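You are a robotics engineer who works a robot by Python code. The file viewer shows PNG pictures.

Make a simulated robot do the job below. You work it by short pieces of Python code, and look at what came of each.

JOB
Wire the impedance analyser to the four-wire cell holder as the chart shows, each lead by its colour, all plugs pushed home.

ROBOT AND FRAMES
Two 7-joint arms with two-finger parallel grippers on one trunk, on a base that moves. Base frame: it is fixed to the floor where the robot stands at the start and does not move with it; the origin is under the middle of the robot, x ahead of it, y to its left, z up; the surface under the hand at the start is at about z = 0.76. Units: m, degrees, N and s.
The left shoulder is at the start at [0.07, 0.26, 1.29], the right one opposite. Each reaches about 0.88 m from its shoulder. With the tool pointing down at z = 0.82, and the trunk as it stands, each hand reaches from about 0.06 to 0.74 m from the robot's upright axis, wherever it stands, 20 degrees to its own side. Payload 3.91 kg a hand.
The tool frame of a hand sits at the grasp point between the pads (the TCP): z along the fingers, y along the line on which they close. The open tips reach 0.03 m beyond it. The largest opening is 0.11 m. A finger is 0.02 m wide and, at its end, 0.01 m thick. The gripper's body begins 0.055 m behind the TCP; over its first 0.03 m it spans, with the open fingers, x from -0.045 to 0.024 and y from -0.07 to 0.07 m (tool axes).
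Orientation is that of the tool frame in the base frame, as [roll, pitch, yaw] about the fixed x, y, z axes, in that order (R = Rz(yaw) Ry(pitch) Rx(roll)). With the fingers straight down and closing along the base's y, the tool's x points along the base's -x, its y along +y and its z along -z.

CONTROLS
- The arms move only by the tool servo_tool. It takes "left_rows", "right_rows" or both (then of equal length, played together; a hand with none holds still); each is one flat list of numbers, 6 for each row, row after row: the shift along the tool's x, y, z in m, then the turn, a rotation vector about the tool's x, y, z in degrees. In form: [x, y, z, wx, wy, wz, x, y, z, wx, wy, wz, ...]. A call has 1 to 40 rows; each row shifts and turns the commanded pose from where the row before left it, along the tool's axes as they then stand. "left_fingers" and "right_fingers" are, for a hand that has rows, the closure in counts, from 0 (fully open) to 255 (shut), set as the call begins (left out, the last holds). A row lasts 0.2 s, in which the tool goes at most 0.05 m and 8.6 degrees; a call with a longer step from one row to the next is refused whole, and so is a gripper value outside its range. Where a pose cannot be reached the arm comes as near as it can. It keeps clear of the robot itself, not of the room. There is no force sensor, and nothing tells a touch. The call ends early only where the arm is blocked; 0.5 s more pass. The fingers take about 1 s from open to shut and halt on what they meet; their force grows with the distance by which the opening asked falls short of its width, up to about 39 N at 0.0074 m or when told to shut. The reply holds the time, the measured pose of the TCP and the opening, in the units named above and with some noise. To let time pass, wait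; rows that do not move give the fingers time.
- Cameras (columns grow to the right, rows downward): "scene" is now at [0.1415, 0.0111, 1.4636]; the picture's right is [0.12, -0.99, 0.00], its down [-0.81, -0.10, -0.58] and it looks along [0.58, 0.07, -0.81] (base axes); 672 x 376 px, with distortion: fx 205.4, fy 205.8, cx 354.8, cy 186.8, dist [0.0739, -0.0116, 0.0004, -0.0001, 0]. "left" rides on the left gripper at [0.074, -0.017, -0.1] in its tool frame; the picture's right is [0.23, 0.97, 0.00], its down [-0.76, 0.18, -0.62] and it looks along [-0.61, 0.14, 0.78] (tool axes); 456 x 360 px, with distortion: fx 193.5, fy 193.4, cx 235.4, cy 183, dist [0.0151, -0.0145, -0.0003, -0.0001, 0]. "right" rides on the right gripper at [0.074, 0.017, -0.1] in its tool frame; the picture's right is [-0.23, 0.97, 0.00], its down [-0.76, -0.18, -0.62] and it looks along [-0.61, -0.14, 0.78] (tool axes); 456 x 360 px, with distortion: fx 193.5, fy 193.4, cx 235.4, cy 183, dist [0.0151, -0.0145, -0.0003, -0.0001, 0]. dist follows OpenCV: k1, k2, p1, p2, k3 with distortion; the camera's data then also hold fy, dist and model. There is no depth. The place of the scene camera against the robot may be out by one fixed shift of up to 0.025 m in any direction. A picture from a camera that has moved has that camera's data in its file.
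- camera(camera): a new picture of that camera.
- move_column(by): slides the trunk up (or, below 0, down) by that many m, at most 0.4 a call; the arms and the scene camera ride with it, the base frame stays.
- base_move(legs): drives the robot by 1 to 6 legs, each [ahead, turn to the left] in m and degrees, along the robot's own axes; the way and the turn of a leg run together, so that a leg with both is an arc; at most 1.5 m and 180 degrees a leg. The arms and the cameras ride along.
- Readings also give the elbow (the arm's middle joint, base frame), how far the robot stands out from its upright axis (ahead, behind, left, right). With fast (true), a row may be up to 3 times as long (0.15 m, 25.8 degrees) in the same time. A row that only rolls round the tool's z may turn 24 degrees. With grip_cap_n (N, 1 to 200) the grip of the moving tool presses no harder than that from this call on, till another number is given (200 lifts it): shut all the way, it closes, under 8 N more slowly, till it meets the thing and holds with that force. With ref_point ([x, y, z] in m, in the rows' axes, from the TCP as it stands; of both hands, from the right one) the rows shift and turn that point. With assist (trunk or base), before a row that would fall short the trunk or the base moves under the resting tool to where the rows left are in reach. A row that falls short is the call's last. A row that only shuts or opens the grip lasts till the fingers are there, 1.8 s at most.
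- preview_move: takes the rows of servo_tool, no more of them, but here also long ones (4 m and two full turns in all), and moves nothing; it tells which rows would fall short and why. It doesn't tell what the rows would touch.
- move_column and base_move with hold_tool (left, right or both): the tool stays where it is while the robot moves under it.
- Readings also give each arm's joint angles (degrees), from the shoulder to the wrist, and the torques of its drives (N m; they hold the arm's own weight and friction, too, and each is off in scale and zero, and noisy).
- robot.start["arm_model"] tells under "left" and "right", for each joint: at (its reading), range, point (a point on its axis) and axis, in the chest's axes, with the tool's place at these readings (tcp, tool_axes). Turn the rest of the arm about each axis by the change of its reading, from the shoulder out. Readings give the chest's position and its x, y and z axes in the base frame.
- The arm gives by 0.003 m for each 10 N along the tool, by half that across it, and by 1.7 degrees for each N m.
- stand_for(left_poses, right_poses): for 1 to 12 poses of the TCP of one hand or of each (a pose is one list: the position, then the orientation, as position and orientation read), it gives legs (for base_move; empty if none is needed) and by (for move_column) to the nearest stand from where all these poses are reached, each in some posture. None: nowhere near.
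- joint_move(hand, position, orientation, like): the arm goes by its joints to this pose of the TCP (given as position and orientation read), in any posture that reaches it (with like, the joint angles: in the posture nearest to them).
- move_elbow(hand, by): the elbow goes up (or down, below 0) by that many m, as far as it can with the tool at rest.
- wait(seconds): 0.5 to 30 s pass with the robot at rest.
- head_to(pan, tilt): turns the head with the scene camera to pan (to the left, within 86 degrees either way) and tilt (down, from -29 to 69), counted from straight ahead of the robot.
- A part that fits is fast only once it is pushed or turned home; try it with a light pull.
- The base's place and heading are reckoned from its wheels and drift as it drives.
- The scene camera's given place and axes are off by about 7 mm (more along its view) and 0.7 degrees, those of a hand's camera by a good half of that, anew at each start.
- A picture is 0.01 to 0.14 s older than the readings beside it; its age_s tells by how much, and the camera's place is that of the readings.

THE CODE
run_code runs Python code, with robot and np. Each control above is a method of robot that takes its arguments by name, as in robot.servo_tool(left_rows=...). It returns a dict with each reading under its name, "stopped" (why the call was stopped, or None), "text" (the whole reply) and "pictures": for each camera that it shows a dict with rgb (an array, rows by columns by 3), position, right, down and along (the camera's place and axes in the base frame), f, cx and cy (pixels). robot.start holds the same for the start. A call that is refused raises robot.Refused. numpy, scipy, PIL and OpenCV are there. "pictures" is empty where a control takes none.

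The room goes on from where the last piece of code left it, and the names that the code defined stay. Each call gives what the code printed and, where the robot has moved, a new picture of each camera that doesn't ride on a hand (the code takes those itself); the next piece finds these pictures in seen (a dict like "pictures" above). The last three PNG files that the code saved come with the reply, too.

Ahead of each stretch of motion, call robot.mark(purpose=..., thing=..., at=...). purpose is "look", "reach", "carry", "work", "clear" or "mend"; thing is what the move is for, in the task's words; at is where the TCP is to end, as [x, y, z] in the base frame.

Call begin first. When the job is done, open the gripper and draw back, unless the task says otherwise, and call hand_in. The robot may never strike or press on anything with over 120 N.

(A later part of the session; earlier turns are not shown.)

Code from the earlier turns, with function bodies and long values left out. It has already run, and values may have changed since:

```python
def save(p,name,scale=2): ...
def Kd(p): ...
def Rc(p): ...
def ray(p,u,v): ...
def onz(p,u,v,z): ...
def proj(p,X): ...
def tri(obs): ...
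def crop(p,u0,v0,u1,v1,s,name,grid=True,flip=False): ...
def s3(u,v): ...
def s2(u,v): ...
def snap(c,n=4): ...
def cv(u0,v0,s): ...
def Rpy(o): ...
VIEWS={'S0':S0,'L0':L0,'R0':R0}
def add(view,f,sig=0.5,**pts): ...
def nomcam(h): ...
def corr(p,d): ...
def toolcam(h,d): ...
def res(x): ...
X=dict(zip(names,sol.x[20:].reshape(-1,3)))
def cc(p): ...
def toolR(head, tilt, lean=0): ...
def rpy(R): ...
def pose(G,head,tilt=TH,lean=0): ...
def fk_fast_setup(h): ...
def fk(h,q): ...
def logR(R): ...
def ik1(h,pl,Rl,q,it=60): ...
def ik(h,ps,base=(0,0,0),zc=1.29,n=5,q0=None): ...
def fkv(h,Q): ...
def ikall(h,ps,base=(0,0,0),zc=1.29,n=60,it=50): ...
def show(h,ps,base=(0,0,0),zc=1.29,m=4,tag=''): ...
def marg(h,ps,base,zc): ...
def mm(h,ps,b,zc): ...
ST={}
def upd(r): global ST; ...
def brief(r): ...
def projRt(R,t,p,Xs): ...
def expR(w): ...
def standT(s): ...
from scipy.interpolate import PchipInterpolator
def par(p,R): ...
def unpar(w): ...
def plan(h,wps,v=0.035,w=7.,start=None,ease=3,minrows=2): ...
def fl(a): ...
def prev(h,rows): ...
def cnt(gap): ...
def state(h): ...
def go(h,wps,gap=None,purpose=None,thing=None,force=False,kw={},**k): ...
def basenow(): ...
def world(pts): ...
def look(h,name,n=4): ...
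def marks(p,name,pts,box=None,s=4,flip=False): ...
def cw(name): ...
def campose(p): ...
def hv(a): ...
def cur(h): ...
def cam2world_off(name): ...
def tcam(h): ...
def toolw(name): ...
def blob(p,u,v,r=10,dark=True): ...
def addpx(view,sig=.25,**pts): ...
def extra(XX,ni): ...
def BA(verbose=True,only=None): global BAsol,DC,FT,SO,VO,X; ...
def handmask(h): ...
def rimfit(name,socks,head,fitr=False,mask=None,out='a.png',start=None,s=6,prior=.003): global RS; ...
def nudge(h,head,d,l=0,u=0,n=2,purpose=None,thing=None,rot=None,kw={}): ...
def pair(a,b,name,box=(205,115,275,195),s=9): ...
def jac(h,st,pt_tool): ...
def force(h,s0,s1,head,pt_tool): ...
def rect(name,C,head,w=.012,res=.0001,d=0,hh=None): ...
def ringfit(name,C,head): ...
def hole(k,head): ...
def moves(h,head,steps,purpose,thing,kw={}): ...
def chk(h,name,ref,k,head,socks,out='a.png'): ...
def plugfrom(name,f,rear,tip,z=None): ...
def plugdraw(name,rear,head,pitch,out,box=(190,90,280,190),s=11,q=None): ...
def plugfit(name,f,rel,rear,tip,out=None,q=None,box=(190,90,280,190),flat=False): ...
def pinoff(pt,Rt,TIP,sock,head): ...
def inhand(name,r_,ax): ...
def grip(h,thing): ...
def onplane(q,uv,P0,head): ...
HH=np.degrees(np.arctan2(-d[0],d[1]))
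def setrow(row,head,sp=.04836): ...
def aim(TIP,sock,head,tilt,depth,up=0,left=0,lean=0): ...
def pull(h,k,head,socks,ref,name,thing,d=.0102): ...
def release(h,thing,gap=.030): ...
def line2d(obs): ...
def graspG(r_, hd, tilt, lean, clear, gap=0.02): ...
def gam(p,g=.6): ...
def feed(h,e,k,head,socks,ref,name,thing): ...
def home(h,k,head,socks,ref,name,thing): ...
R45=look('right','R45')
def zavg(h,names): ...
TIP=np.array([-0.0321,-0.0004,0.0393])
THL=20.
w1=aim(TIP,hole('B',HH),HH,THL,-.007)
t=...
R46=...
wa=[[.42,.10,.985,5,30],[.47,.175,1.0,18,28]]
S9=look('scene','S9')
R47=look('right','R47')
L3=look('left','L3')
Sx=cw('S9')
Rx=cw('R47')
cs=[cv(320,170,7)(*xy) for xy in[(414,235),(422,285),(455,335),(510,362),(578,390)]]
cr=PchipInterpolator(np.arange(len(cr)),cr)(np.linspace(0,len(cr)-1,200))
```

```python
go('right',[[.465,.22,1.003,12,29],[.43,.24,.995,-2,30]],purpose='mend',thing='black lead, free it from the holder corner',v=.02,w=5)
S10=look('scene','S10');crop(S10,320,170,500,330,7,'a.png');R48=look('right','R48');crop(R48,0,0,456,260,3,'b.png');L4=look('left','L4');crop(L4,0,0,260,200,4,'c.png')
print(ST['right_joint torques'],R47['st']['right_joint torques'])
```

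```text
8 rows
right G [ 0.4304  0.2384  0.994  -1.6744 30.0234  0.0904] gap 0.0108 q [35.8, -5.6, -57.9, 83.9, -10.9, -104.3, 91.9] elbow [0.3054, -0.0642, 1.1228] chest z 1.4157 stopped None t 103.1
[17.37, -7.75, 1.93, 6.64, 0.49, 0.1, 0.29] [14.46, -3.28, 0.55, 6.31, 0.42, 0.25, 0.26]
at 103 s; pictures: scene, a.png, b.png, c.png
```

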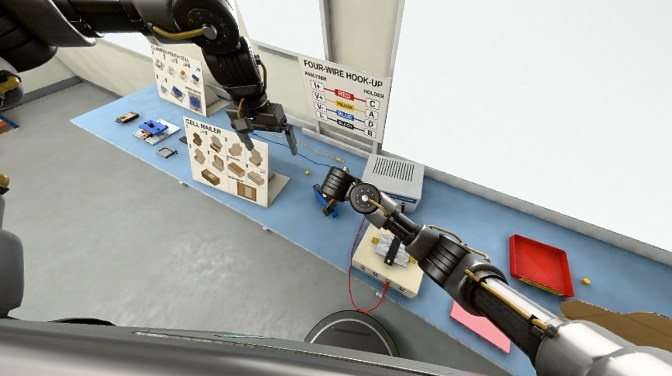

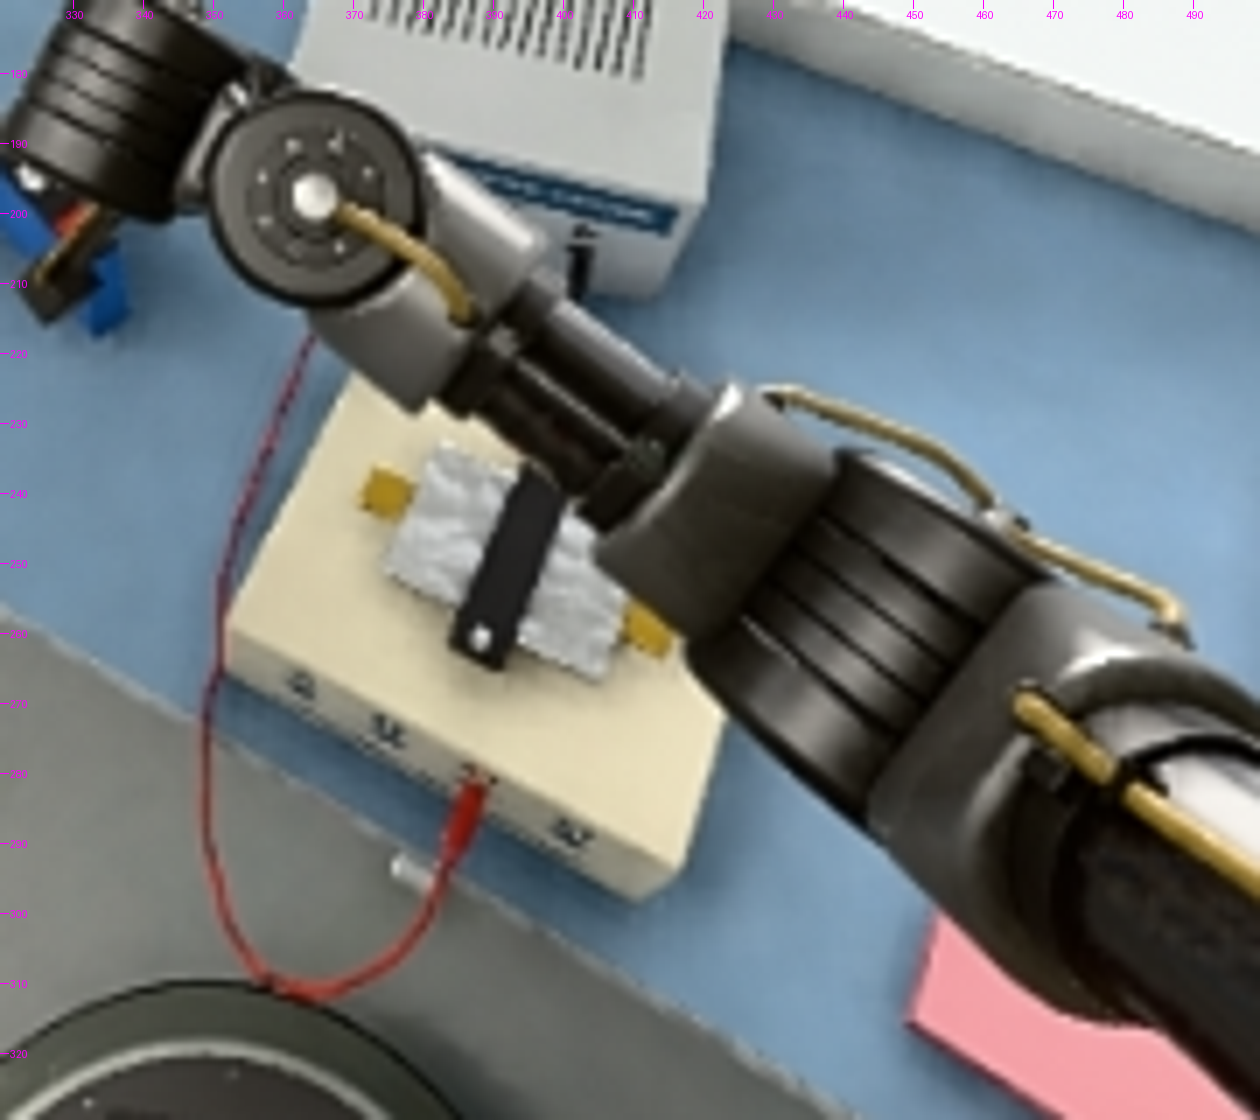

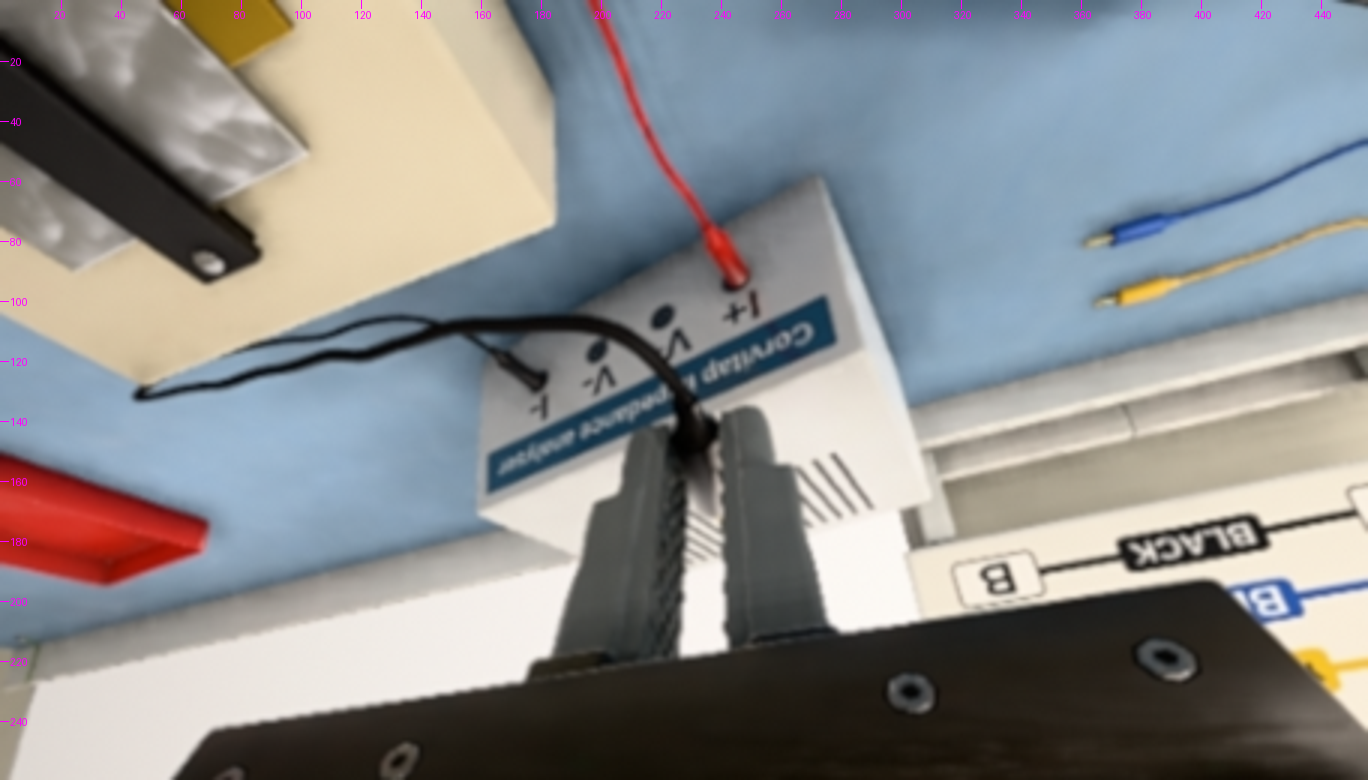

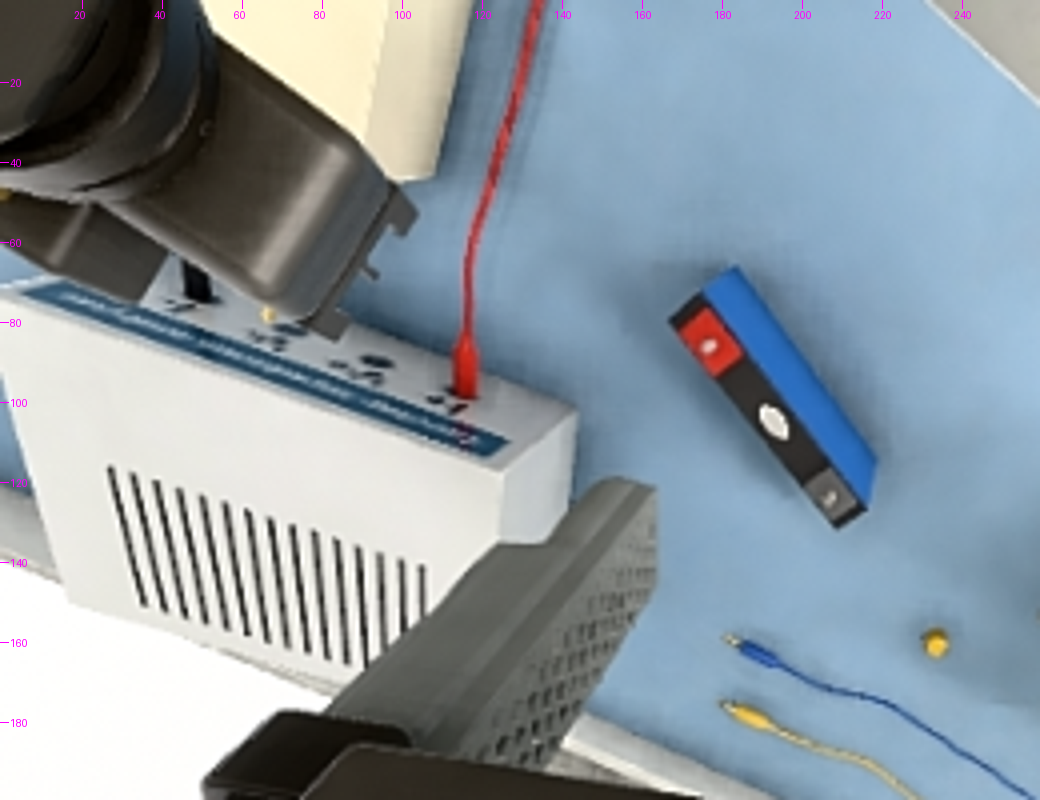

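```python
wb=[[.34,.255,.97,2,30],[.255,.205,.935,6,28],[.228,.12,.90,6,25],[w1[0]-.012,w1[1],.872,HH,22]]
rows,Q=plan('right',wb+[w1,aim(TIP,hole('B',HH),HH,THL,.026)],v=.03,w=7);t=prev('right',rows);print(t)
if 'every' in t:
    go('right',wb,purpose='carry',thing='black lead, plug to holder B',v=.025,w=6)
    S11=look('scene','S11');crop(S11,320,170,500,330,7,'a.png');R49=look('right','R49');crop(R49,0,0,456,260,3,'b.png');pair(gam(R45),gam(R49),'c.png')
```

```text
every row is in reach
17 rows
right G [ 0.2216  0.0743  0.8741  4.3948 21.7496  0.1356] gap 0.0108 q [17.3, 13.5, -82.7, 110.3, -10.0, -104.1, 112.2] elbow [0.2528, -0.2218, 1.0599] chest z 1.4159 stopped None t 106.9
at 107 s; pictures: scene, a.png, b.png, c.png
```

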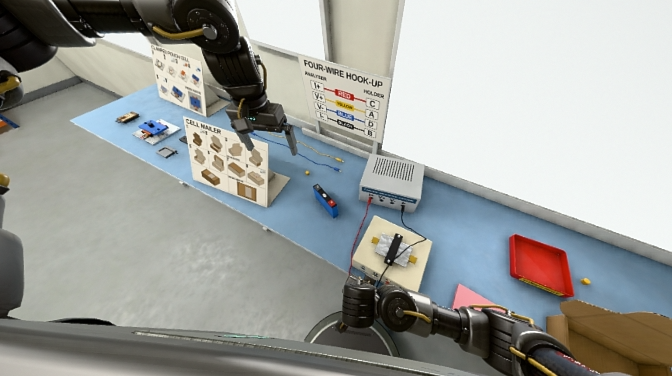

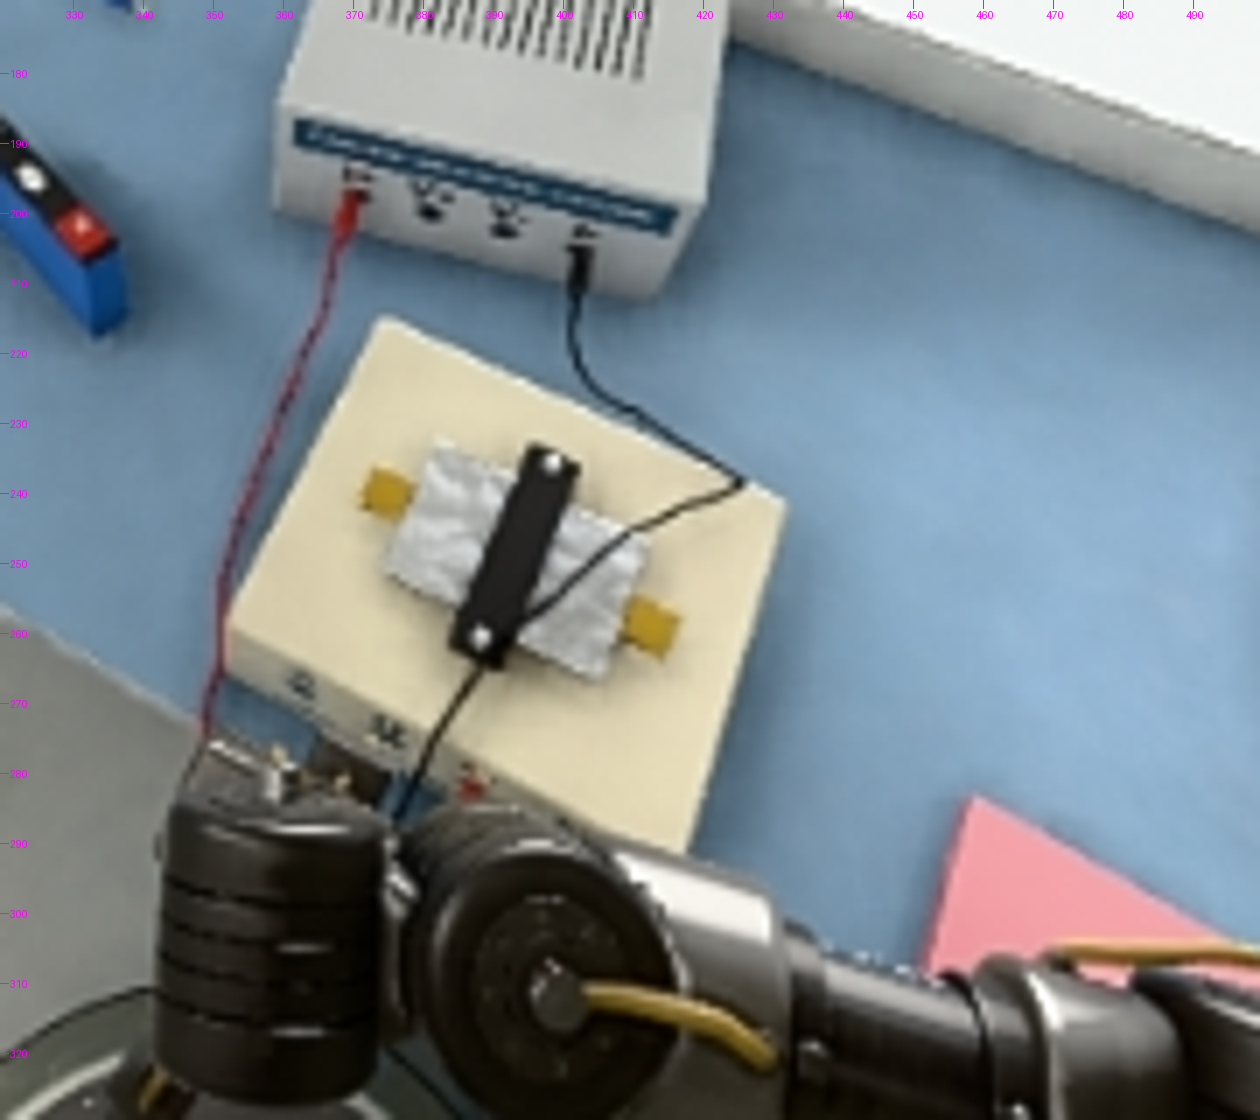

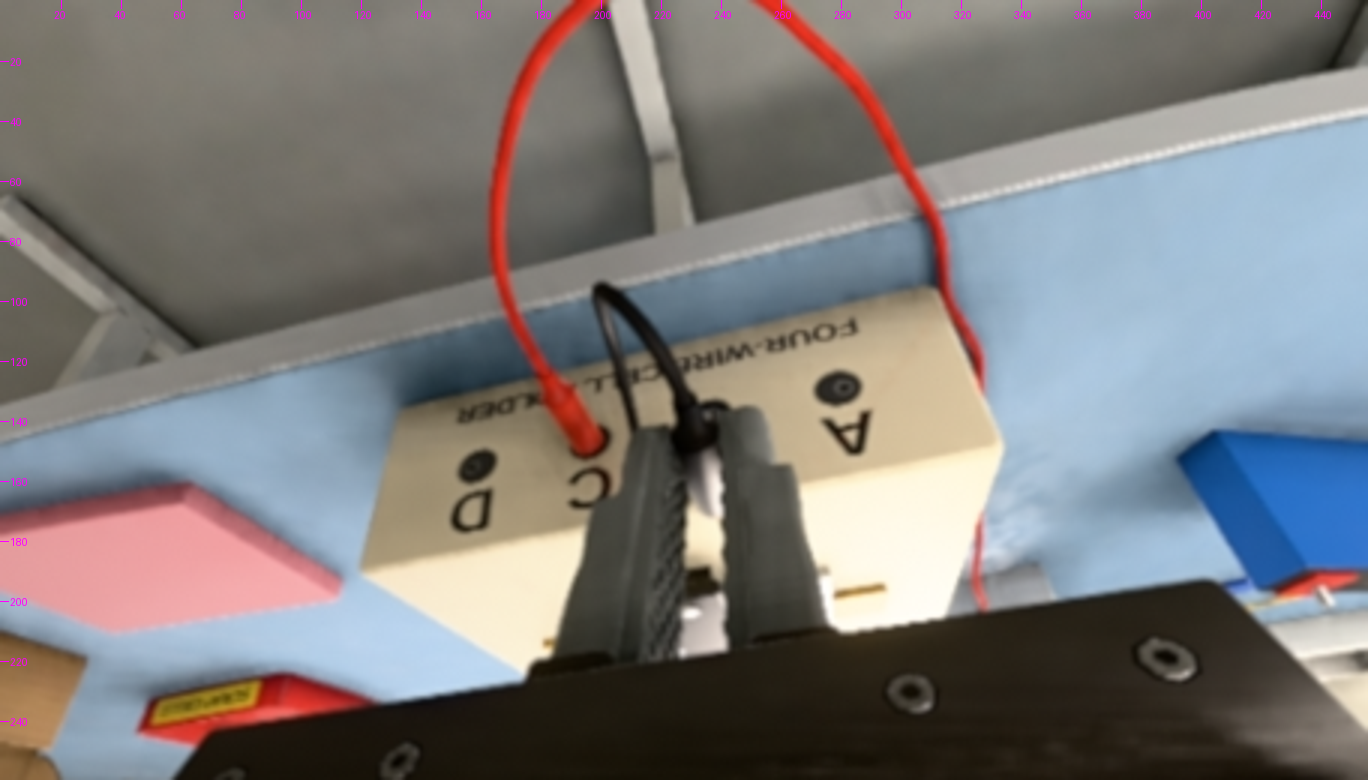

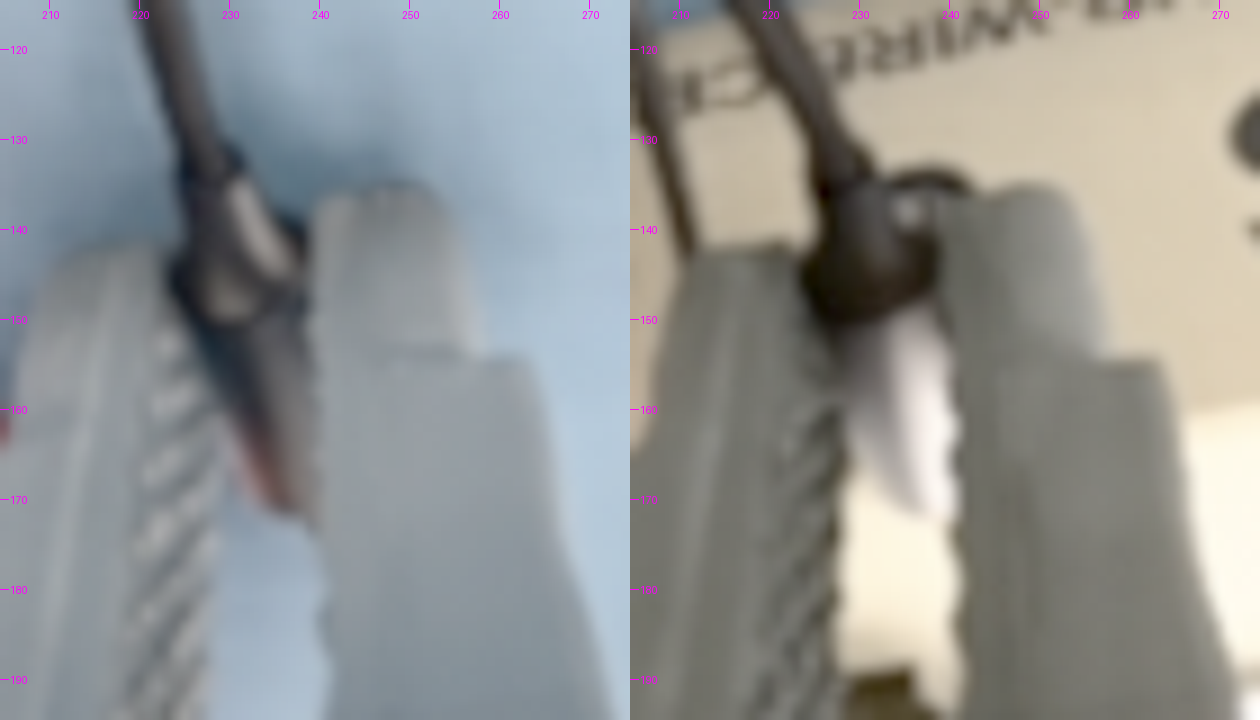

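```python
Sx=cw('S11');Rx=cw('R49');cs=[cv(320,170,7)(*xy) for xy in[(440,735),(425,765),(412,792),(400,815)]]
cr=np.array([s3(*xy) for xy in[(645,480),(633,425),(615,350),(600,290)]]);cr=PchipInterpolator(np.arange(len(cr)),cr)(np.linspace(0,len(cr)-1,200))
for uv in cs:
    best=min((tri([(Sx,*uv),(Rx,*u2)]) for u2 in cr),key=lambda t:t[1][0]);print(best, onz(Sx,*uv,.85))
for xy in[(633,425),(615,350),(600,290)]:print([onz(Rx,*s3(*xy),z) for z in(.83,.85)])
pt,Rt=rimfit('R49',['A','D'],HH);print(par(pt,Rt),w1)
```

```text
(array([0.2906, 0.0486, 0.8242]), [0.0030195128045519817, 0.0030195128045519804]) [0.2845 0.0513 0.85  ]
(array([0.2715, 0.0506, 0.8384]), [0.000931007115755704, 0.0009310071157557347]) [0.2689 0.0514 0.85  ]
(array([0.2577, 0.0513, 0.8396]), [1.1026875403915363e-05, 1.1026875403910455e-05]) [0.2553 0.0512 0.85  ]
(array([0.247 , 0.0516, 0.8347]), [2.5154070248346232e-06, 2.51540702484907e-06]) [0.2437 0.0515 0.85  ]
[array([0.2528, 0.0503, 0.83  ]), array([0.2315, 0.0553, 0.85  ])]
[array([0.2225, 0.053 , 0.83  ]), array([0.2059, 0.0576, 0.85  ])]
[array([0.2038, 0.0544, 0.83  ]), array([0.19  , 0.0588, 0.85  ])]
rim pts {'A': 40, 'D': 40} rms px 0.07 shift mm [ 1.1 -0.4 -0.5] rot [-0.04  0.    0.03] r 0.00833
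[ 0.2228  0.0739  0.8736  4.4277 21.7461  0.0914] [ 0.2367  0.0711  0.8088  4.4538 20.      0.    ]
at 107 s; pictures: a.png
```

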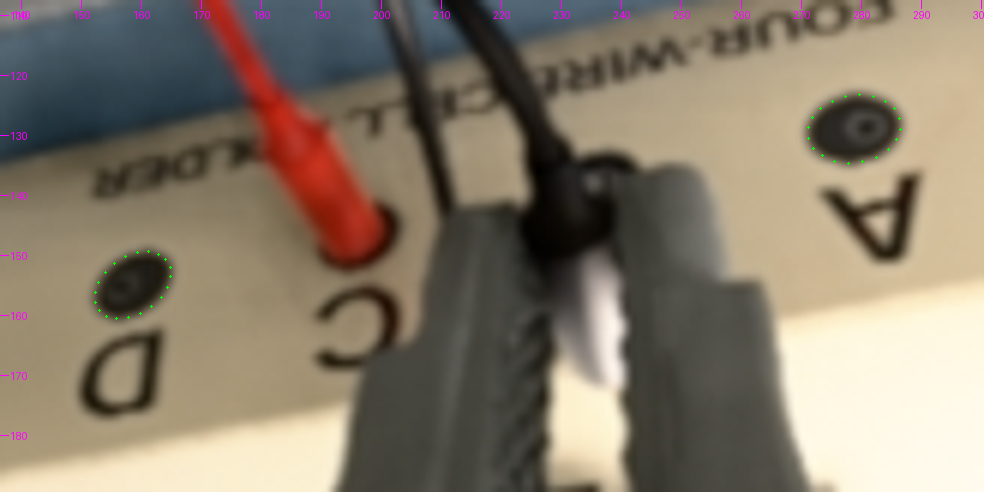

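```python
def approach(h,start,k,head,pre,thing,stand=.004,v=.02):
    w=aim(TIP,hole(k,head),head,THL,-stand);w0=w.copy();w0[:3]-=.008*hv(head)
    rows,Q=plan(h,list(pre)+[w0],v=v,w=6,start=start,ease=3);R=toolR(head,THL)
    rows=np.r_[rows,np.tile(np.r_[R.T@hv(head)*.008/3,0,0,0],(3,1))]
    t=prev(h,np.r_[rows,np.tile(np.r_[R.T@hv(head)*.01,0,0,0],(3,1))])
    if 'every' not in t:print('NOT MOVED',t);return False
    robot.mark(purpose='carry',thing=thing,at=fl(unpar(w)[0]));upd(robot.servo_tool(**{h+'_rows':fl(rows)}));print(len(rows),'rows');state(h);return True
approach('right',par(pt,Rt),'B',HH,[[.224,.081,.845,HH,21],[.228,.076,.818,HH,20.2]],'black lead, plug to holder B')
e=chk('right','R50',None,'B',HH,['A','B','D']);crop(VIEWS['R50'],0,0,456,260,3,'b.png')
```

```text
9 rows
right G [ 0.2379  0.0714  0.8097  4.2339 20.0455 -0.1517] gap 0.0108 q [17.7, 14.4, -83.3, 98.9, -9.7, -91.5, 112.7] elbow [0.2548, -0.2254, 1.0592] chest z 1.4159 stopped None t 109.2
rim pts {'A': 40, 'B': 10, 'D': 40} rms px 0.07 shift mm [2.5 0.2 0. ] rot [-0.05 -0.01  0.04] r 0.00841
depth,left,up [-0.0033  0.      0.001 ]
at 109 s; pictures: scene, a.png, b.png
```

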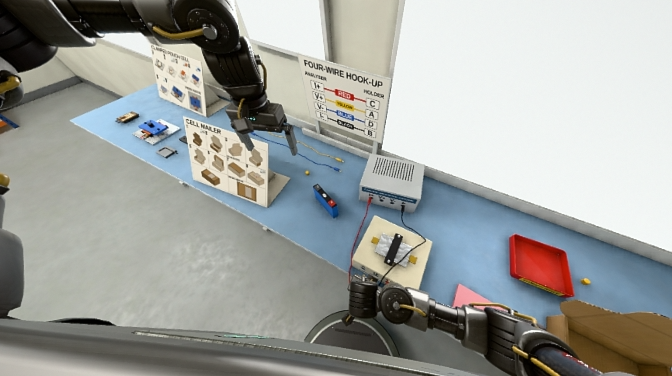

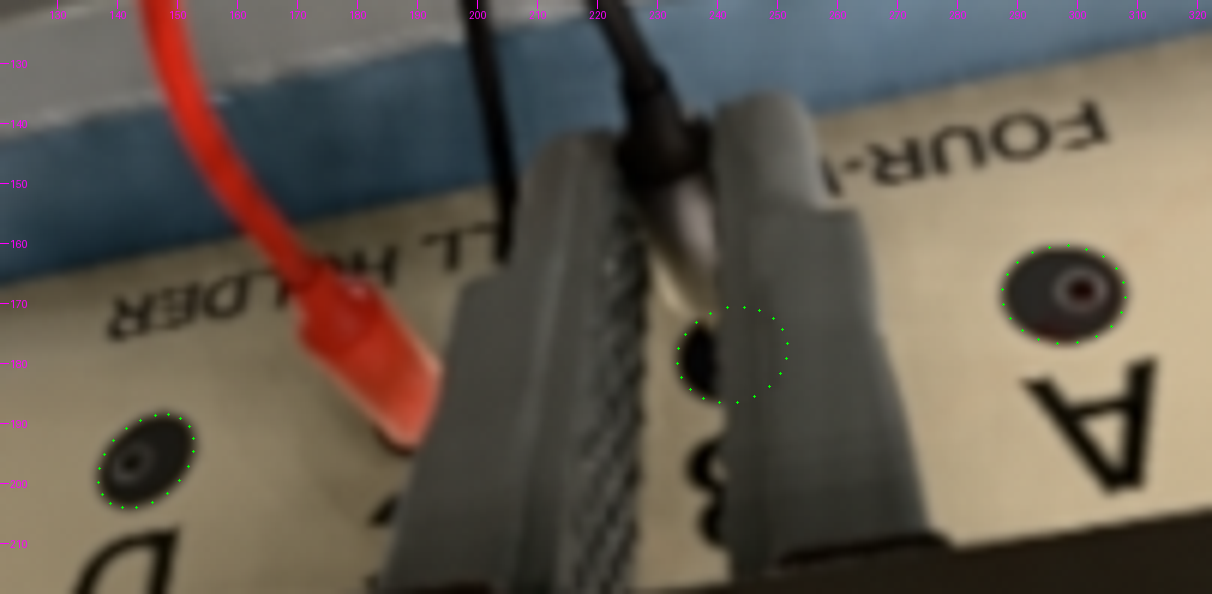

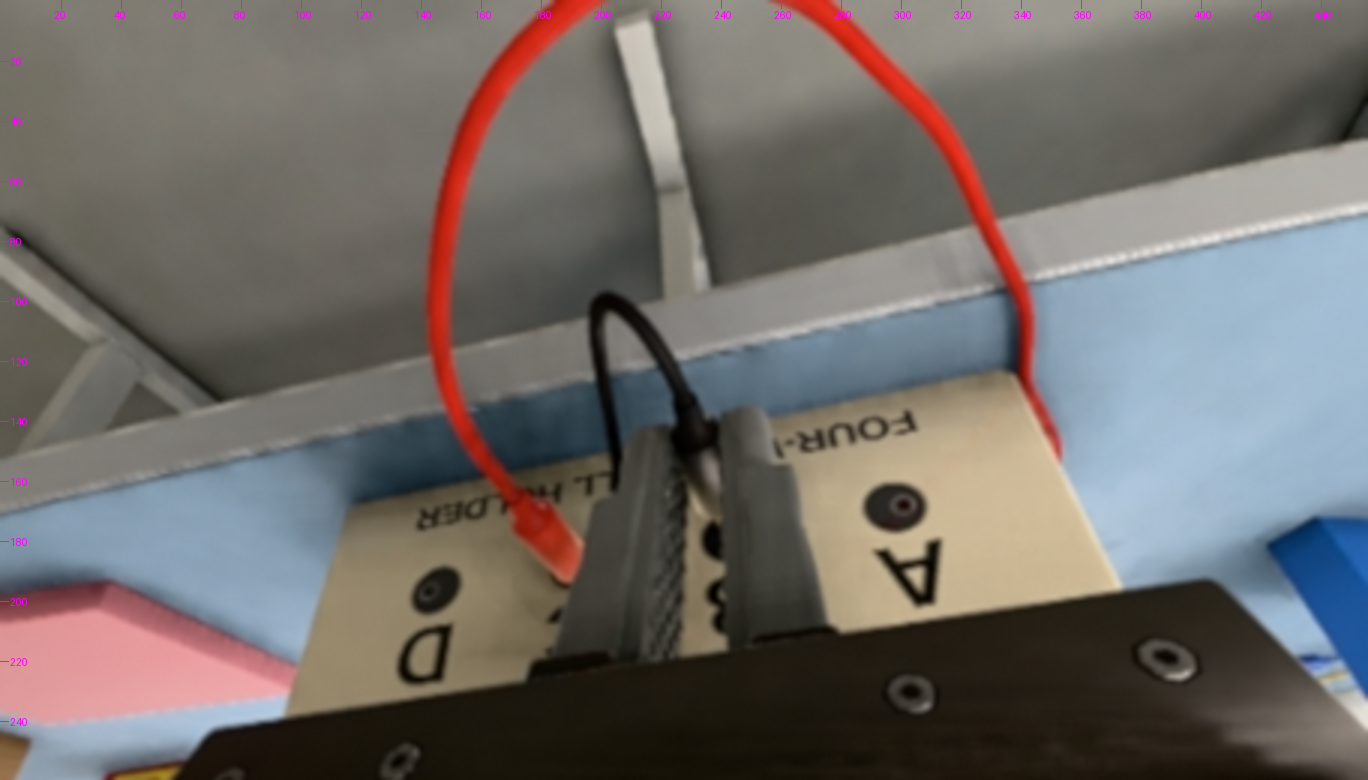

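```python
SK=['A','B','D']
moves('right',HH,[(.0015,0,-.0008),(.003,0,0),(.003,0,0),(.003,0,0)],'work','black lead, plug into holder B')
e=chk('right','R51','R50','B',HH,SK)
if e[0]>.004:
    moves('right',HH,[(.004,0,0)]*3+[(.003,0,0)]*2,'work','black lead, push plug home in holder B')
    e=chk('right','R52','R50','B',HH,SK);pair(gam(VIEWS['R50']),gam(VIEWS['R52']),'b.png')
```

```text
right G [ 0.2476  0.0724  0.8086  4.3212 19.9157 -0.1104] gap 0.0108 q [17.4, 14.6, -81.3, 98.4, -10.0, -90.6, 111.1] elbow [0.2573, -0.2279, 1.061] chest z 1.4154 stopped None t 110.3
torques [8.98, -0.98, 2.39, 6.28, 0.34, -0.36, 0.22]
rim pts {'A': 40, 'B': 5, 'D': 40} rms px 0.07 shift mm [1.6 0.1 0.3] rot [-0.06 -0.01  0.04] r 0.00841
depth,left,up [0.0056 0.0003 0.    ]
hand pushes with (fwd,left,up) N [ 2.6 -0.4  0.8] resid [-0.52  0.77  0.72  0.2  -0.12  0.01 -0.03]
right G [ 0.2593  0.0739  0.8112  4.7819 19.3746  0.0356] gap 0.0108 q [16.3, 15.0, -77.5, 98.1, -11.0, -89.4, 108.0] elbow [0.2525, -0.2338, 1.0601] chest z 1.4142 stopped None t 111.7
torques [16.85, 2.22, 7.1, 4.26, 1.46, -1.28, 0.19]
rim pts {'A': 40, 'B': 0, 'D': 40} rms px 0.06 shift mm [ 1.  -0.8 -1.9] rot [-0.04 -0.    0.02] r 0.00844
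depth,left,up [0.0166 0.0003 0.0001]
hand pushes with (fwd,left,up) N [16.7 -0.4  0.8] resid [-0.74 -0.05  0.48  0.01 -0.02 -0.02 -0.06]
at 112 s; pictures: scene, a.png, b.png
```

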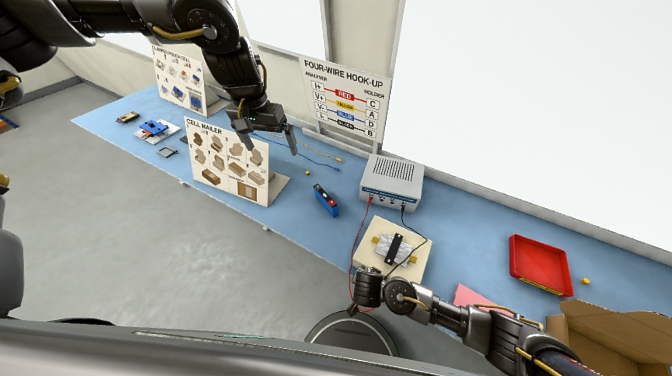

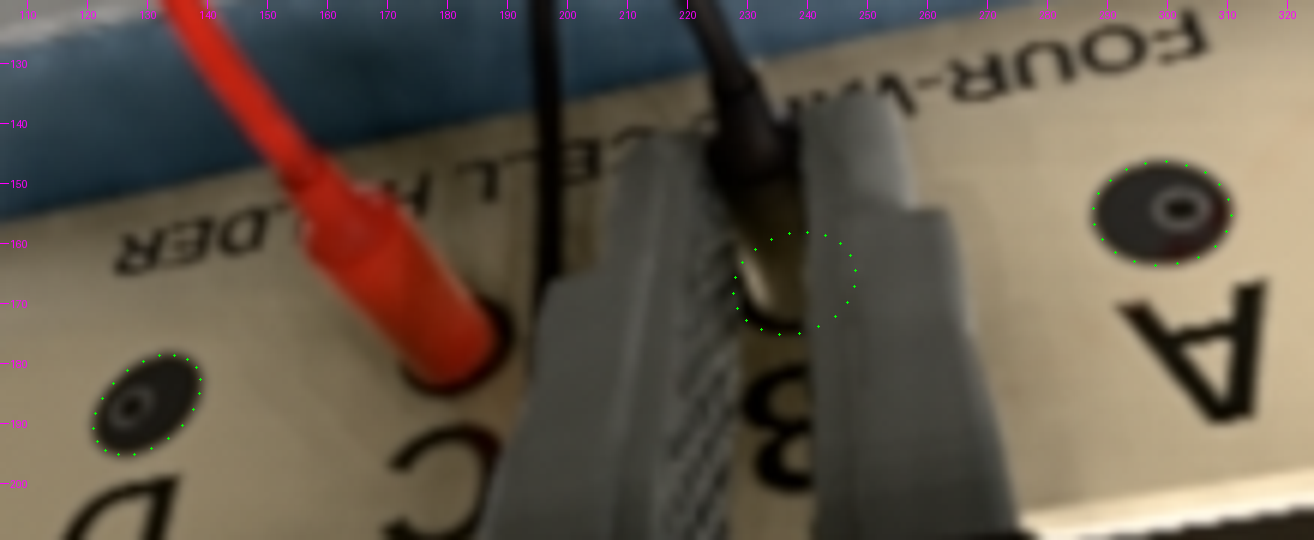

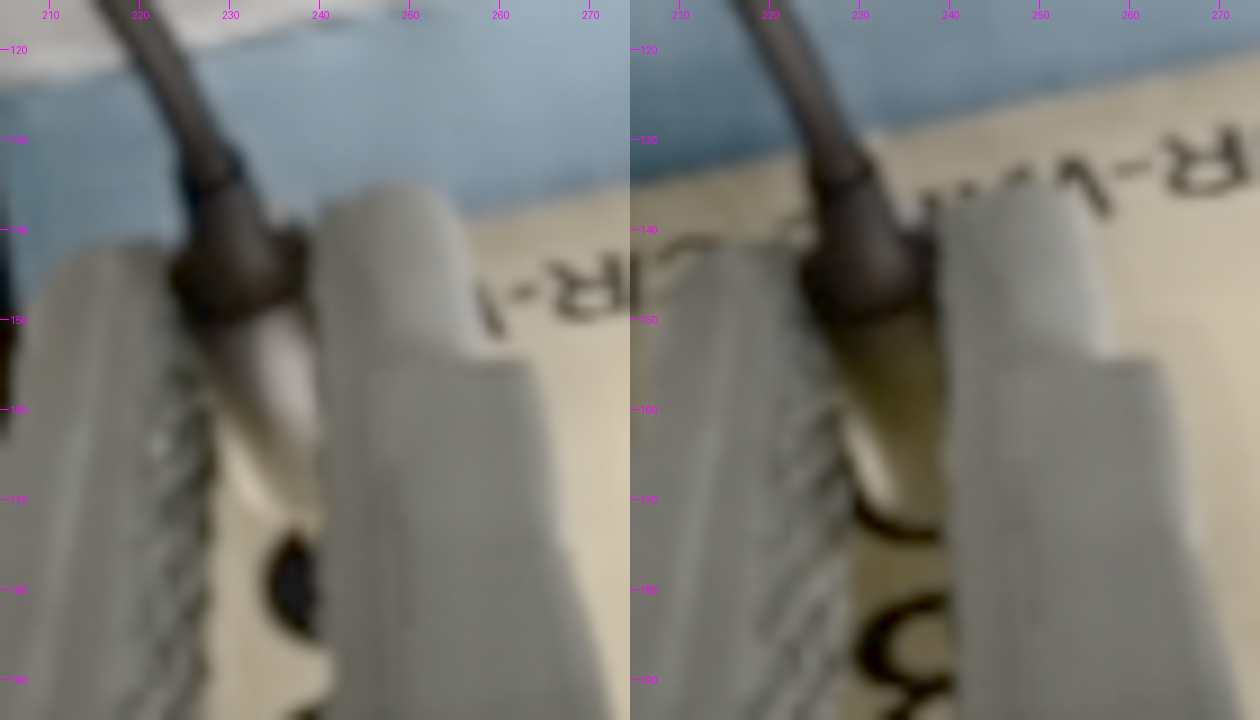

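```python
e=pull('right','B',HH,SK,'R50','R53','black lead, light pull on plug in holder B',d=.0108)
if e[0]>.0159:
    release('right','black lead, plug in holder B',gap=.024)
    R54=look('right','R54');crop(R54,0,0,456,260,3,'b.png')
print('stand top corner',tri([(cw('S0'),*s3(330,522)),(cw('L1'),*s2(570,428))]))
crop(S11,150,90,360,230,6,'c.png')
```

```text
right G [ 0.2588  0.0734  0.8086  4.366  20.3431  0.1279] gap 0.0108 q [17.8, 15.0, -80.7, 98.1, -9.9, -89.9, 110.3] elbow [0.2588, -0.2311, 1.0622] chest z 1.4161 stopped None t 112.6
torques [5.96, -1.45, 0.43, 5.44, 0.09, -0.32, 0.31]
rim pts {'A': 40, 'B': 1, 'D': 40} rms px 0.07 shift mm [ 1.3 -0.2  0.1] rot [-0.11 -0.01  0.06] r 0.00843
depth,left,up [0.0166 0.0002 0.0002]
hand pushes with (fwd,left,up) N [-1.1 -1.8 -2.1] resid [-0.31 -0.09  0.45 -0.01 -0.06 -0.    0.01]
right G [ 0.2569  0.0711  0.808   4.4413 20.0441 -0.2255] gap 0.0238 q [17.3, 14.9, -80.0, 97.9, -10.1, -89.9, 109.7] elbow [0.2551, -0.2281, 1.0572] chest z 1.4154 stopped None t 113.1
stand top corner (array([0.4452, 0.6832, 1.0064]), [0.0031906687983853433, 0.0031906687983853173])
at 113 s; pictures: scene, a.png, b.png, c.png
```

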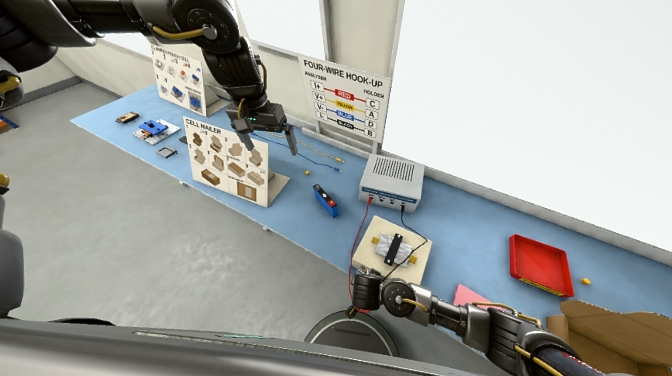

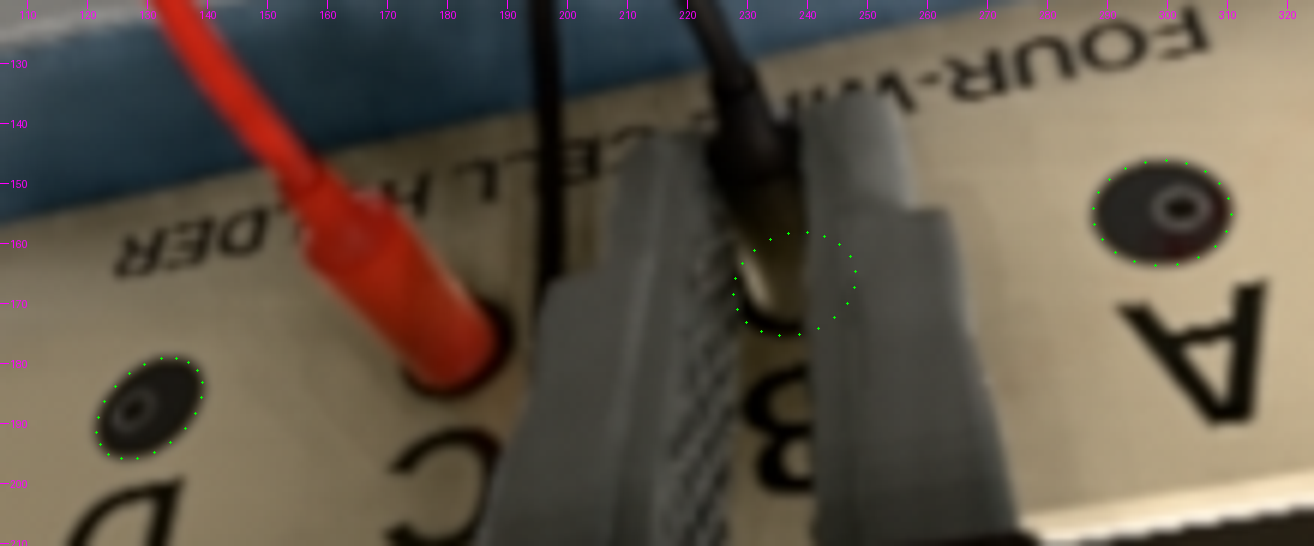

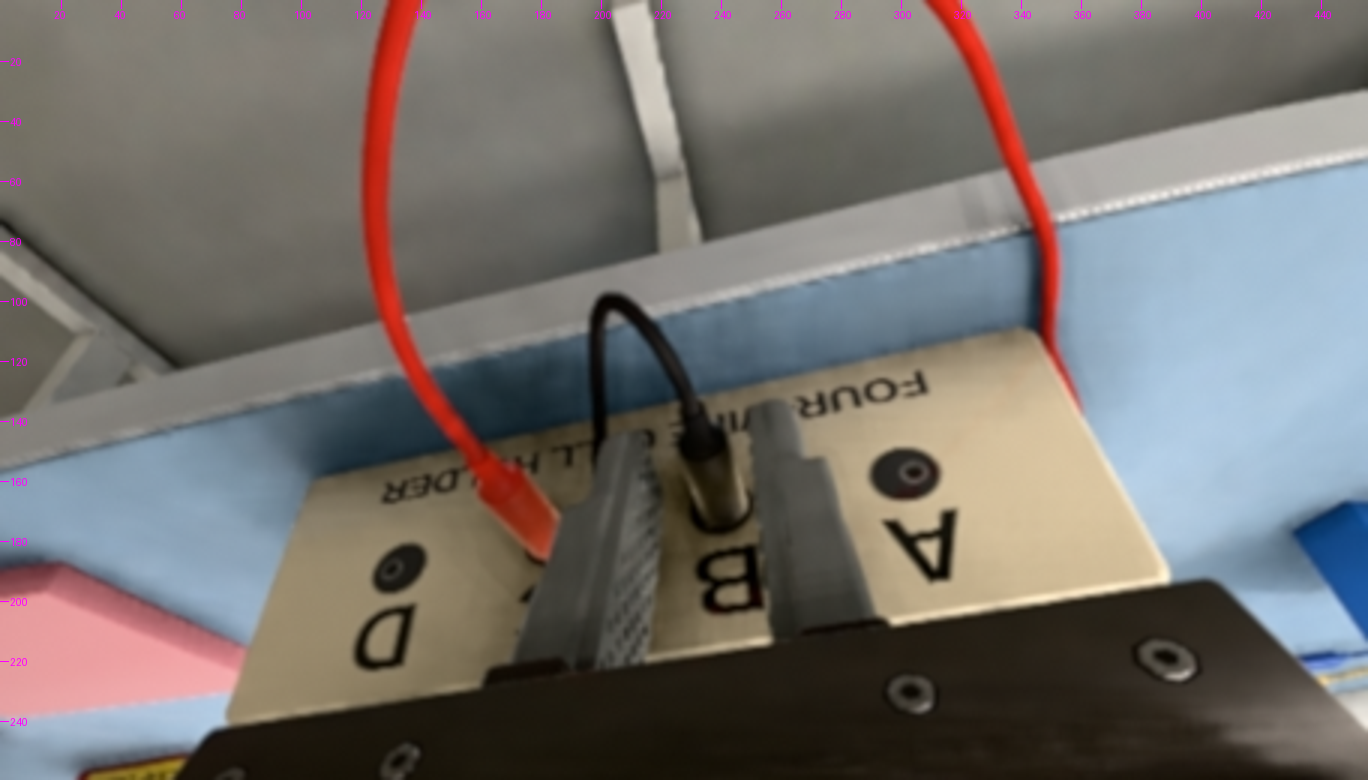

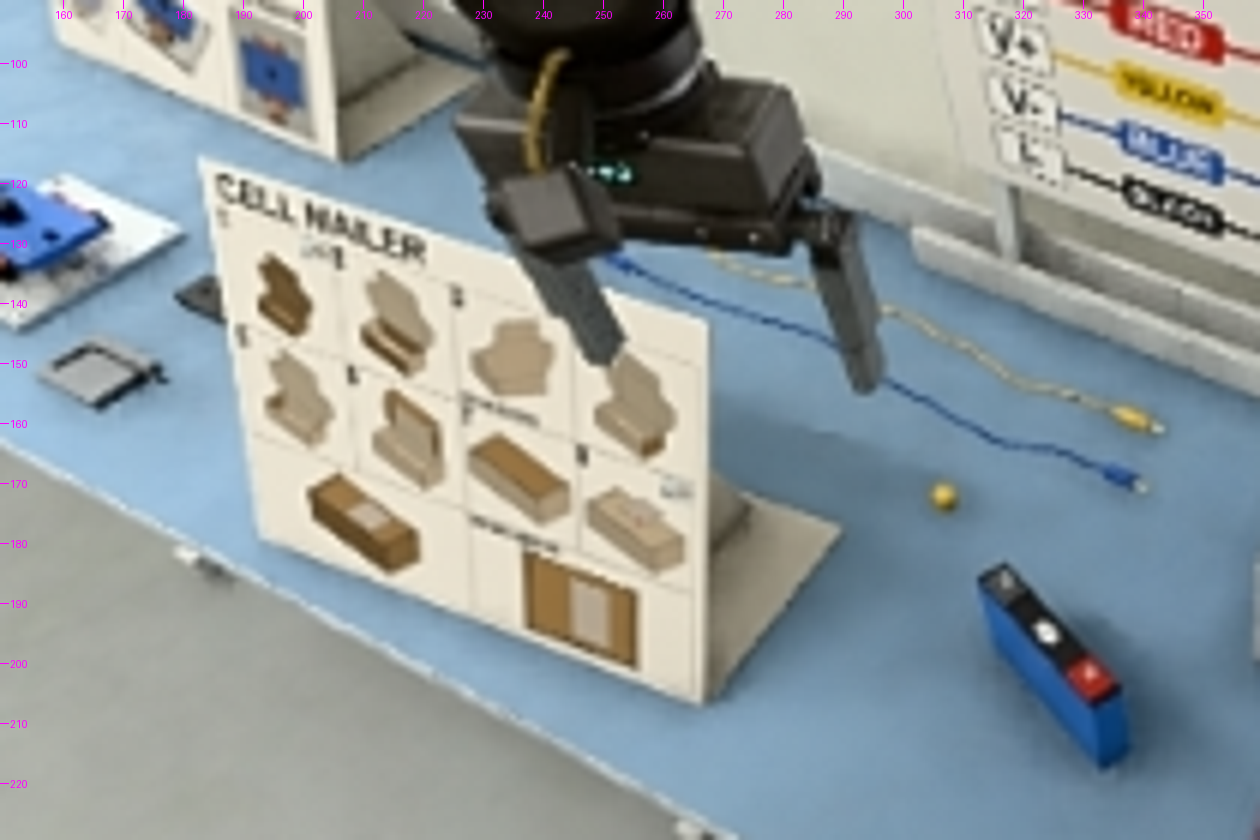

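```python
print('board top',tri([(cw('S0'),*s3(330,522)),(cw('L1'),*s2(570,428)),(cw('S11'),*cv(150,90,6)(709,321))]))
print('board foot',onz(cw('S11'),*cv(150,90,6)(706,705),.761))
print('chart corners',tri([(cw('S5'),*cv(280,0,7)(772,518)),(cw('S0'),*cv(230,0,7)(243,317))]),onz(cw('R47'),*s3(1000,420),.761))
for nm,rb,tb,ry,ty in [('R17',(1172,389),(1086,392),(1145,467),(1073,471))]:
    plugfrom(nm,s3,rb,tb);plugfrom(nm,s3,ry,ty)
T=dict(blue=pose([.640,.503,.77],-88),yel=pose([.705,.535,.77],-88),hi=pose([.555,.125,1.03],-10,22),Vmh=pose([.525,.137,.87],15.6),Vm=pose([.58,.152,.81],15.6),Vp=pose([.565,.2,.81],15.6),far=pose([.59,.55,.77],80,20),farY=pose([.64,.6,.77],75,20))
print(list(T))
for b in [(-.02,0,-25),(.02,-.02,-25),(.04,0,-15),(.04,-.03,-30)]:
  for zc in [1.2,1.28,1.36]:
    print(b,zc,[ (lambda r:'--' if r is None else '%d/%d'%(r[1],r[0][3]))(marg('left',ps,b,zc)) for ps in T.values()])
T2=dict(A=pose([.235,.12,.81],4.5,22),Ah=pose([.225,.12,.89],4.5,26),D=pose([.245,-.03,.81],4.5,22),Dh=pose([.235,-.03,.89],4.5,26),mid=pose([.38,.2,.95],30,30))
print(list(T2))
for b in [(-.05,0,-25),(-.05,0,-15),(-.08,0.02,-20),(-.02,0,-25)]:
  for zc in [1.415]:
    print(b,zc,[ (lambda r:'--' if r is None else '%d/%d'%(r[1],r[0][3]))(marg('left',ps,b,zc)) for ps in T2.values()])
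```

```text
board top (array([0.444 , 0.6797, 1.008 ]), [0.0031600644433453988, 0.003579299341966067, 0.0020309030818007404])
board foot [0.2886 0.635  0.761 ]
chart corners (array([0.8341, 0.349 , 1.1937]), [0.001182320851641247, 0.0011823208516410816]) [0.7901 0.5264 0.761 ]
rear [0.6418 0.5171 0.767 ] tip [0.6432 0.468  0.767 ] len 0.0491 heading -88.4
rear [0.7057 0.5461 0.767 ] tip [0.7079 0.4988 0.767 ] len 0.0474 heading -87.2
['blue', 'yel', 'hi', 'Vmh', 'Vm', 'Vp', 'far', 'farY']
(-0.02, 0, -25) 1.2 ['3/8', '--', '--', '--', '0/117', '0/121', '14/84', '29/58']
(-0.02, 0, -25) 1.28 ['--', '--', '--', '1/124', '14/108', '15/112', '30/69', '44/46']
(-0.02, 0, -25) 1.36 ['--', '--', '--', '16/114', '30/93', '31/97', '47/53', '16/18']
(0.02, -0.02, -25) 1.2 ['5/28', '--', '0/144', '--', '--', '--', '14/90', '26/65']
(0.02, -0.02, -25) 1.28 ['--', '--', '0/143', '0/131', '13/116', '14/119', '29/74', '43/53']
(0.02, -0.02, -25) 1.36 ['--', '--', '0/138', '16/121', '29/102', '30/104', '46/60', '34/37']
(0.04, 0, -15) 1.2 ['27/54', '--', '--', '--', '--', '--', '11/92', '21/67']
(0.04, 0, -15) 1.28 ['36/39', '--', '--', '--', '13/111', '14/115', '25/77', '39/58']
(0.04, 0, -15) 1.36 ['--', '--', '--', '14/116', '28/96', '29/100', '43/63', '41/44']
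(0.04, -0.03, -30) 1.2 ['34/55', '--', '--', '--', '--', '0/135', '14/92', '25/68']
(0.04, -0.03, -30) 1.28 ['7/9', '--', '--', '4/139', '14/122', '15/124', '30/76', '42/58']
(0.04, -0.03, -30) 1.36 ['--', '--', '--', '17/126', '29/110', '25/110', '47/63', '39/41']
['A', 'Ah', 'D', 'Dh', 'mid']
(-0.05, 0, -25) 1.415 ['24/117', '8/131', '20/104', '4/118', '9/134']
(-0.05, 0, -15) 1.415 ['28/114', '12/129', '22/100', '7/114', '10/129']
(-0.08, 0.02, -20) 1.415 ['29/113', '13/128', '23/98', '7/112', '10/128']
(-0.02, 0, -25) 1.415 ['20/117', '4/131', '18/104', '1/118', '6/137']
at 113 s; pictures: none, as the robot has not moved
```

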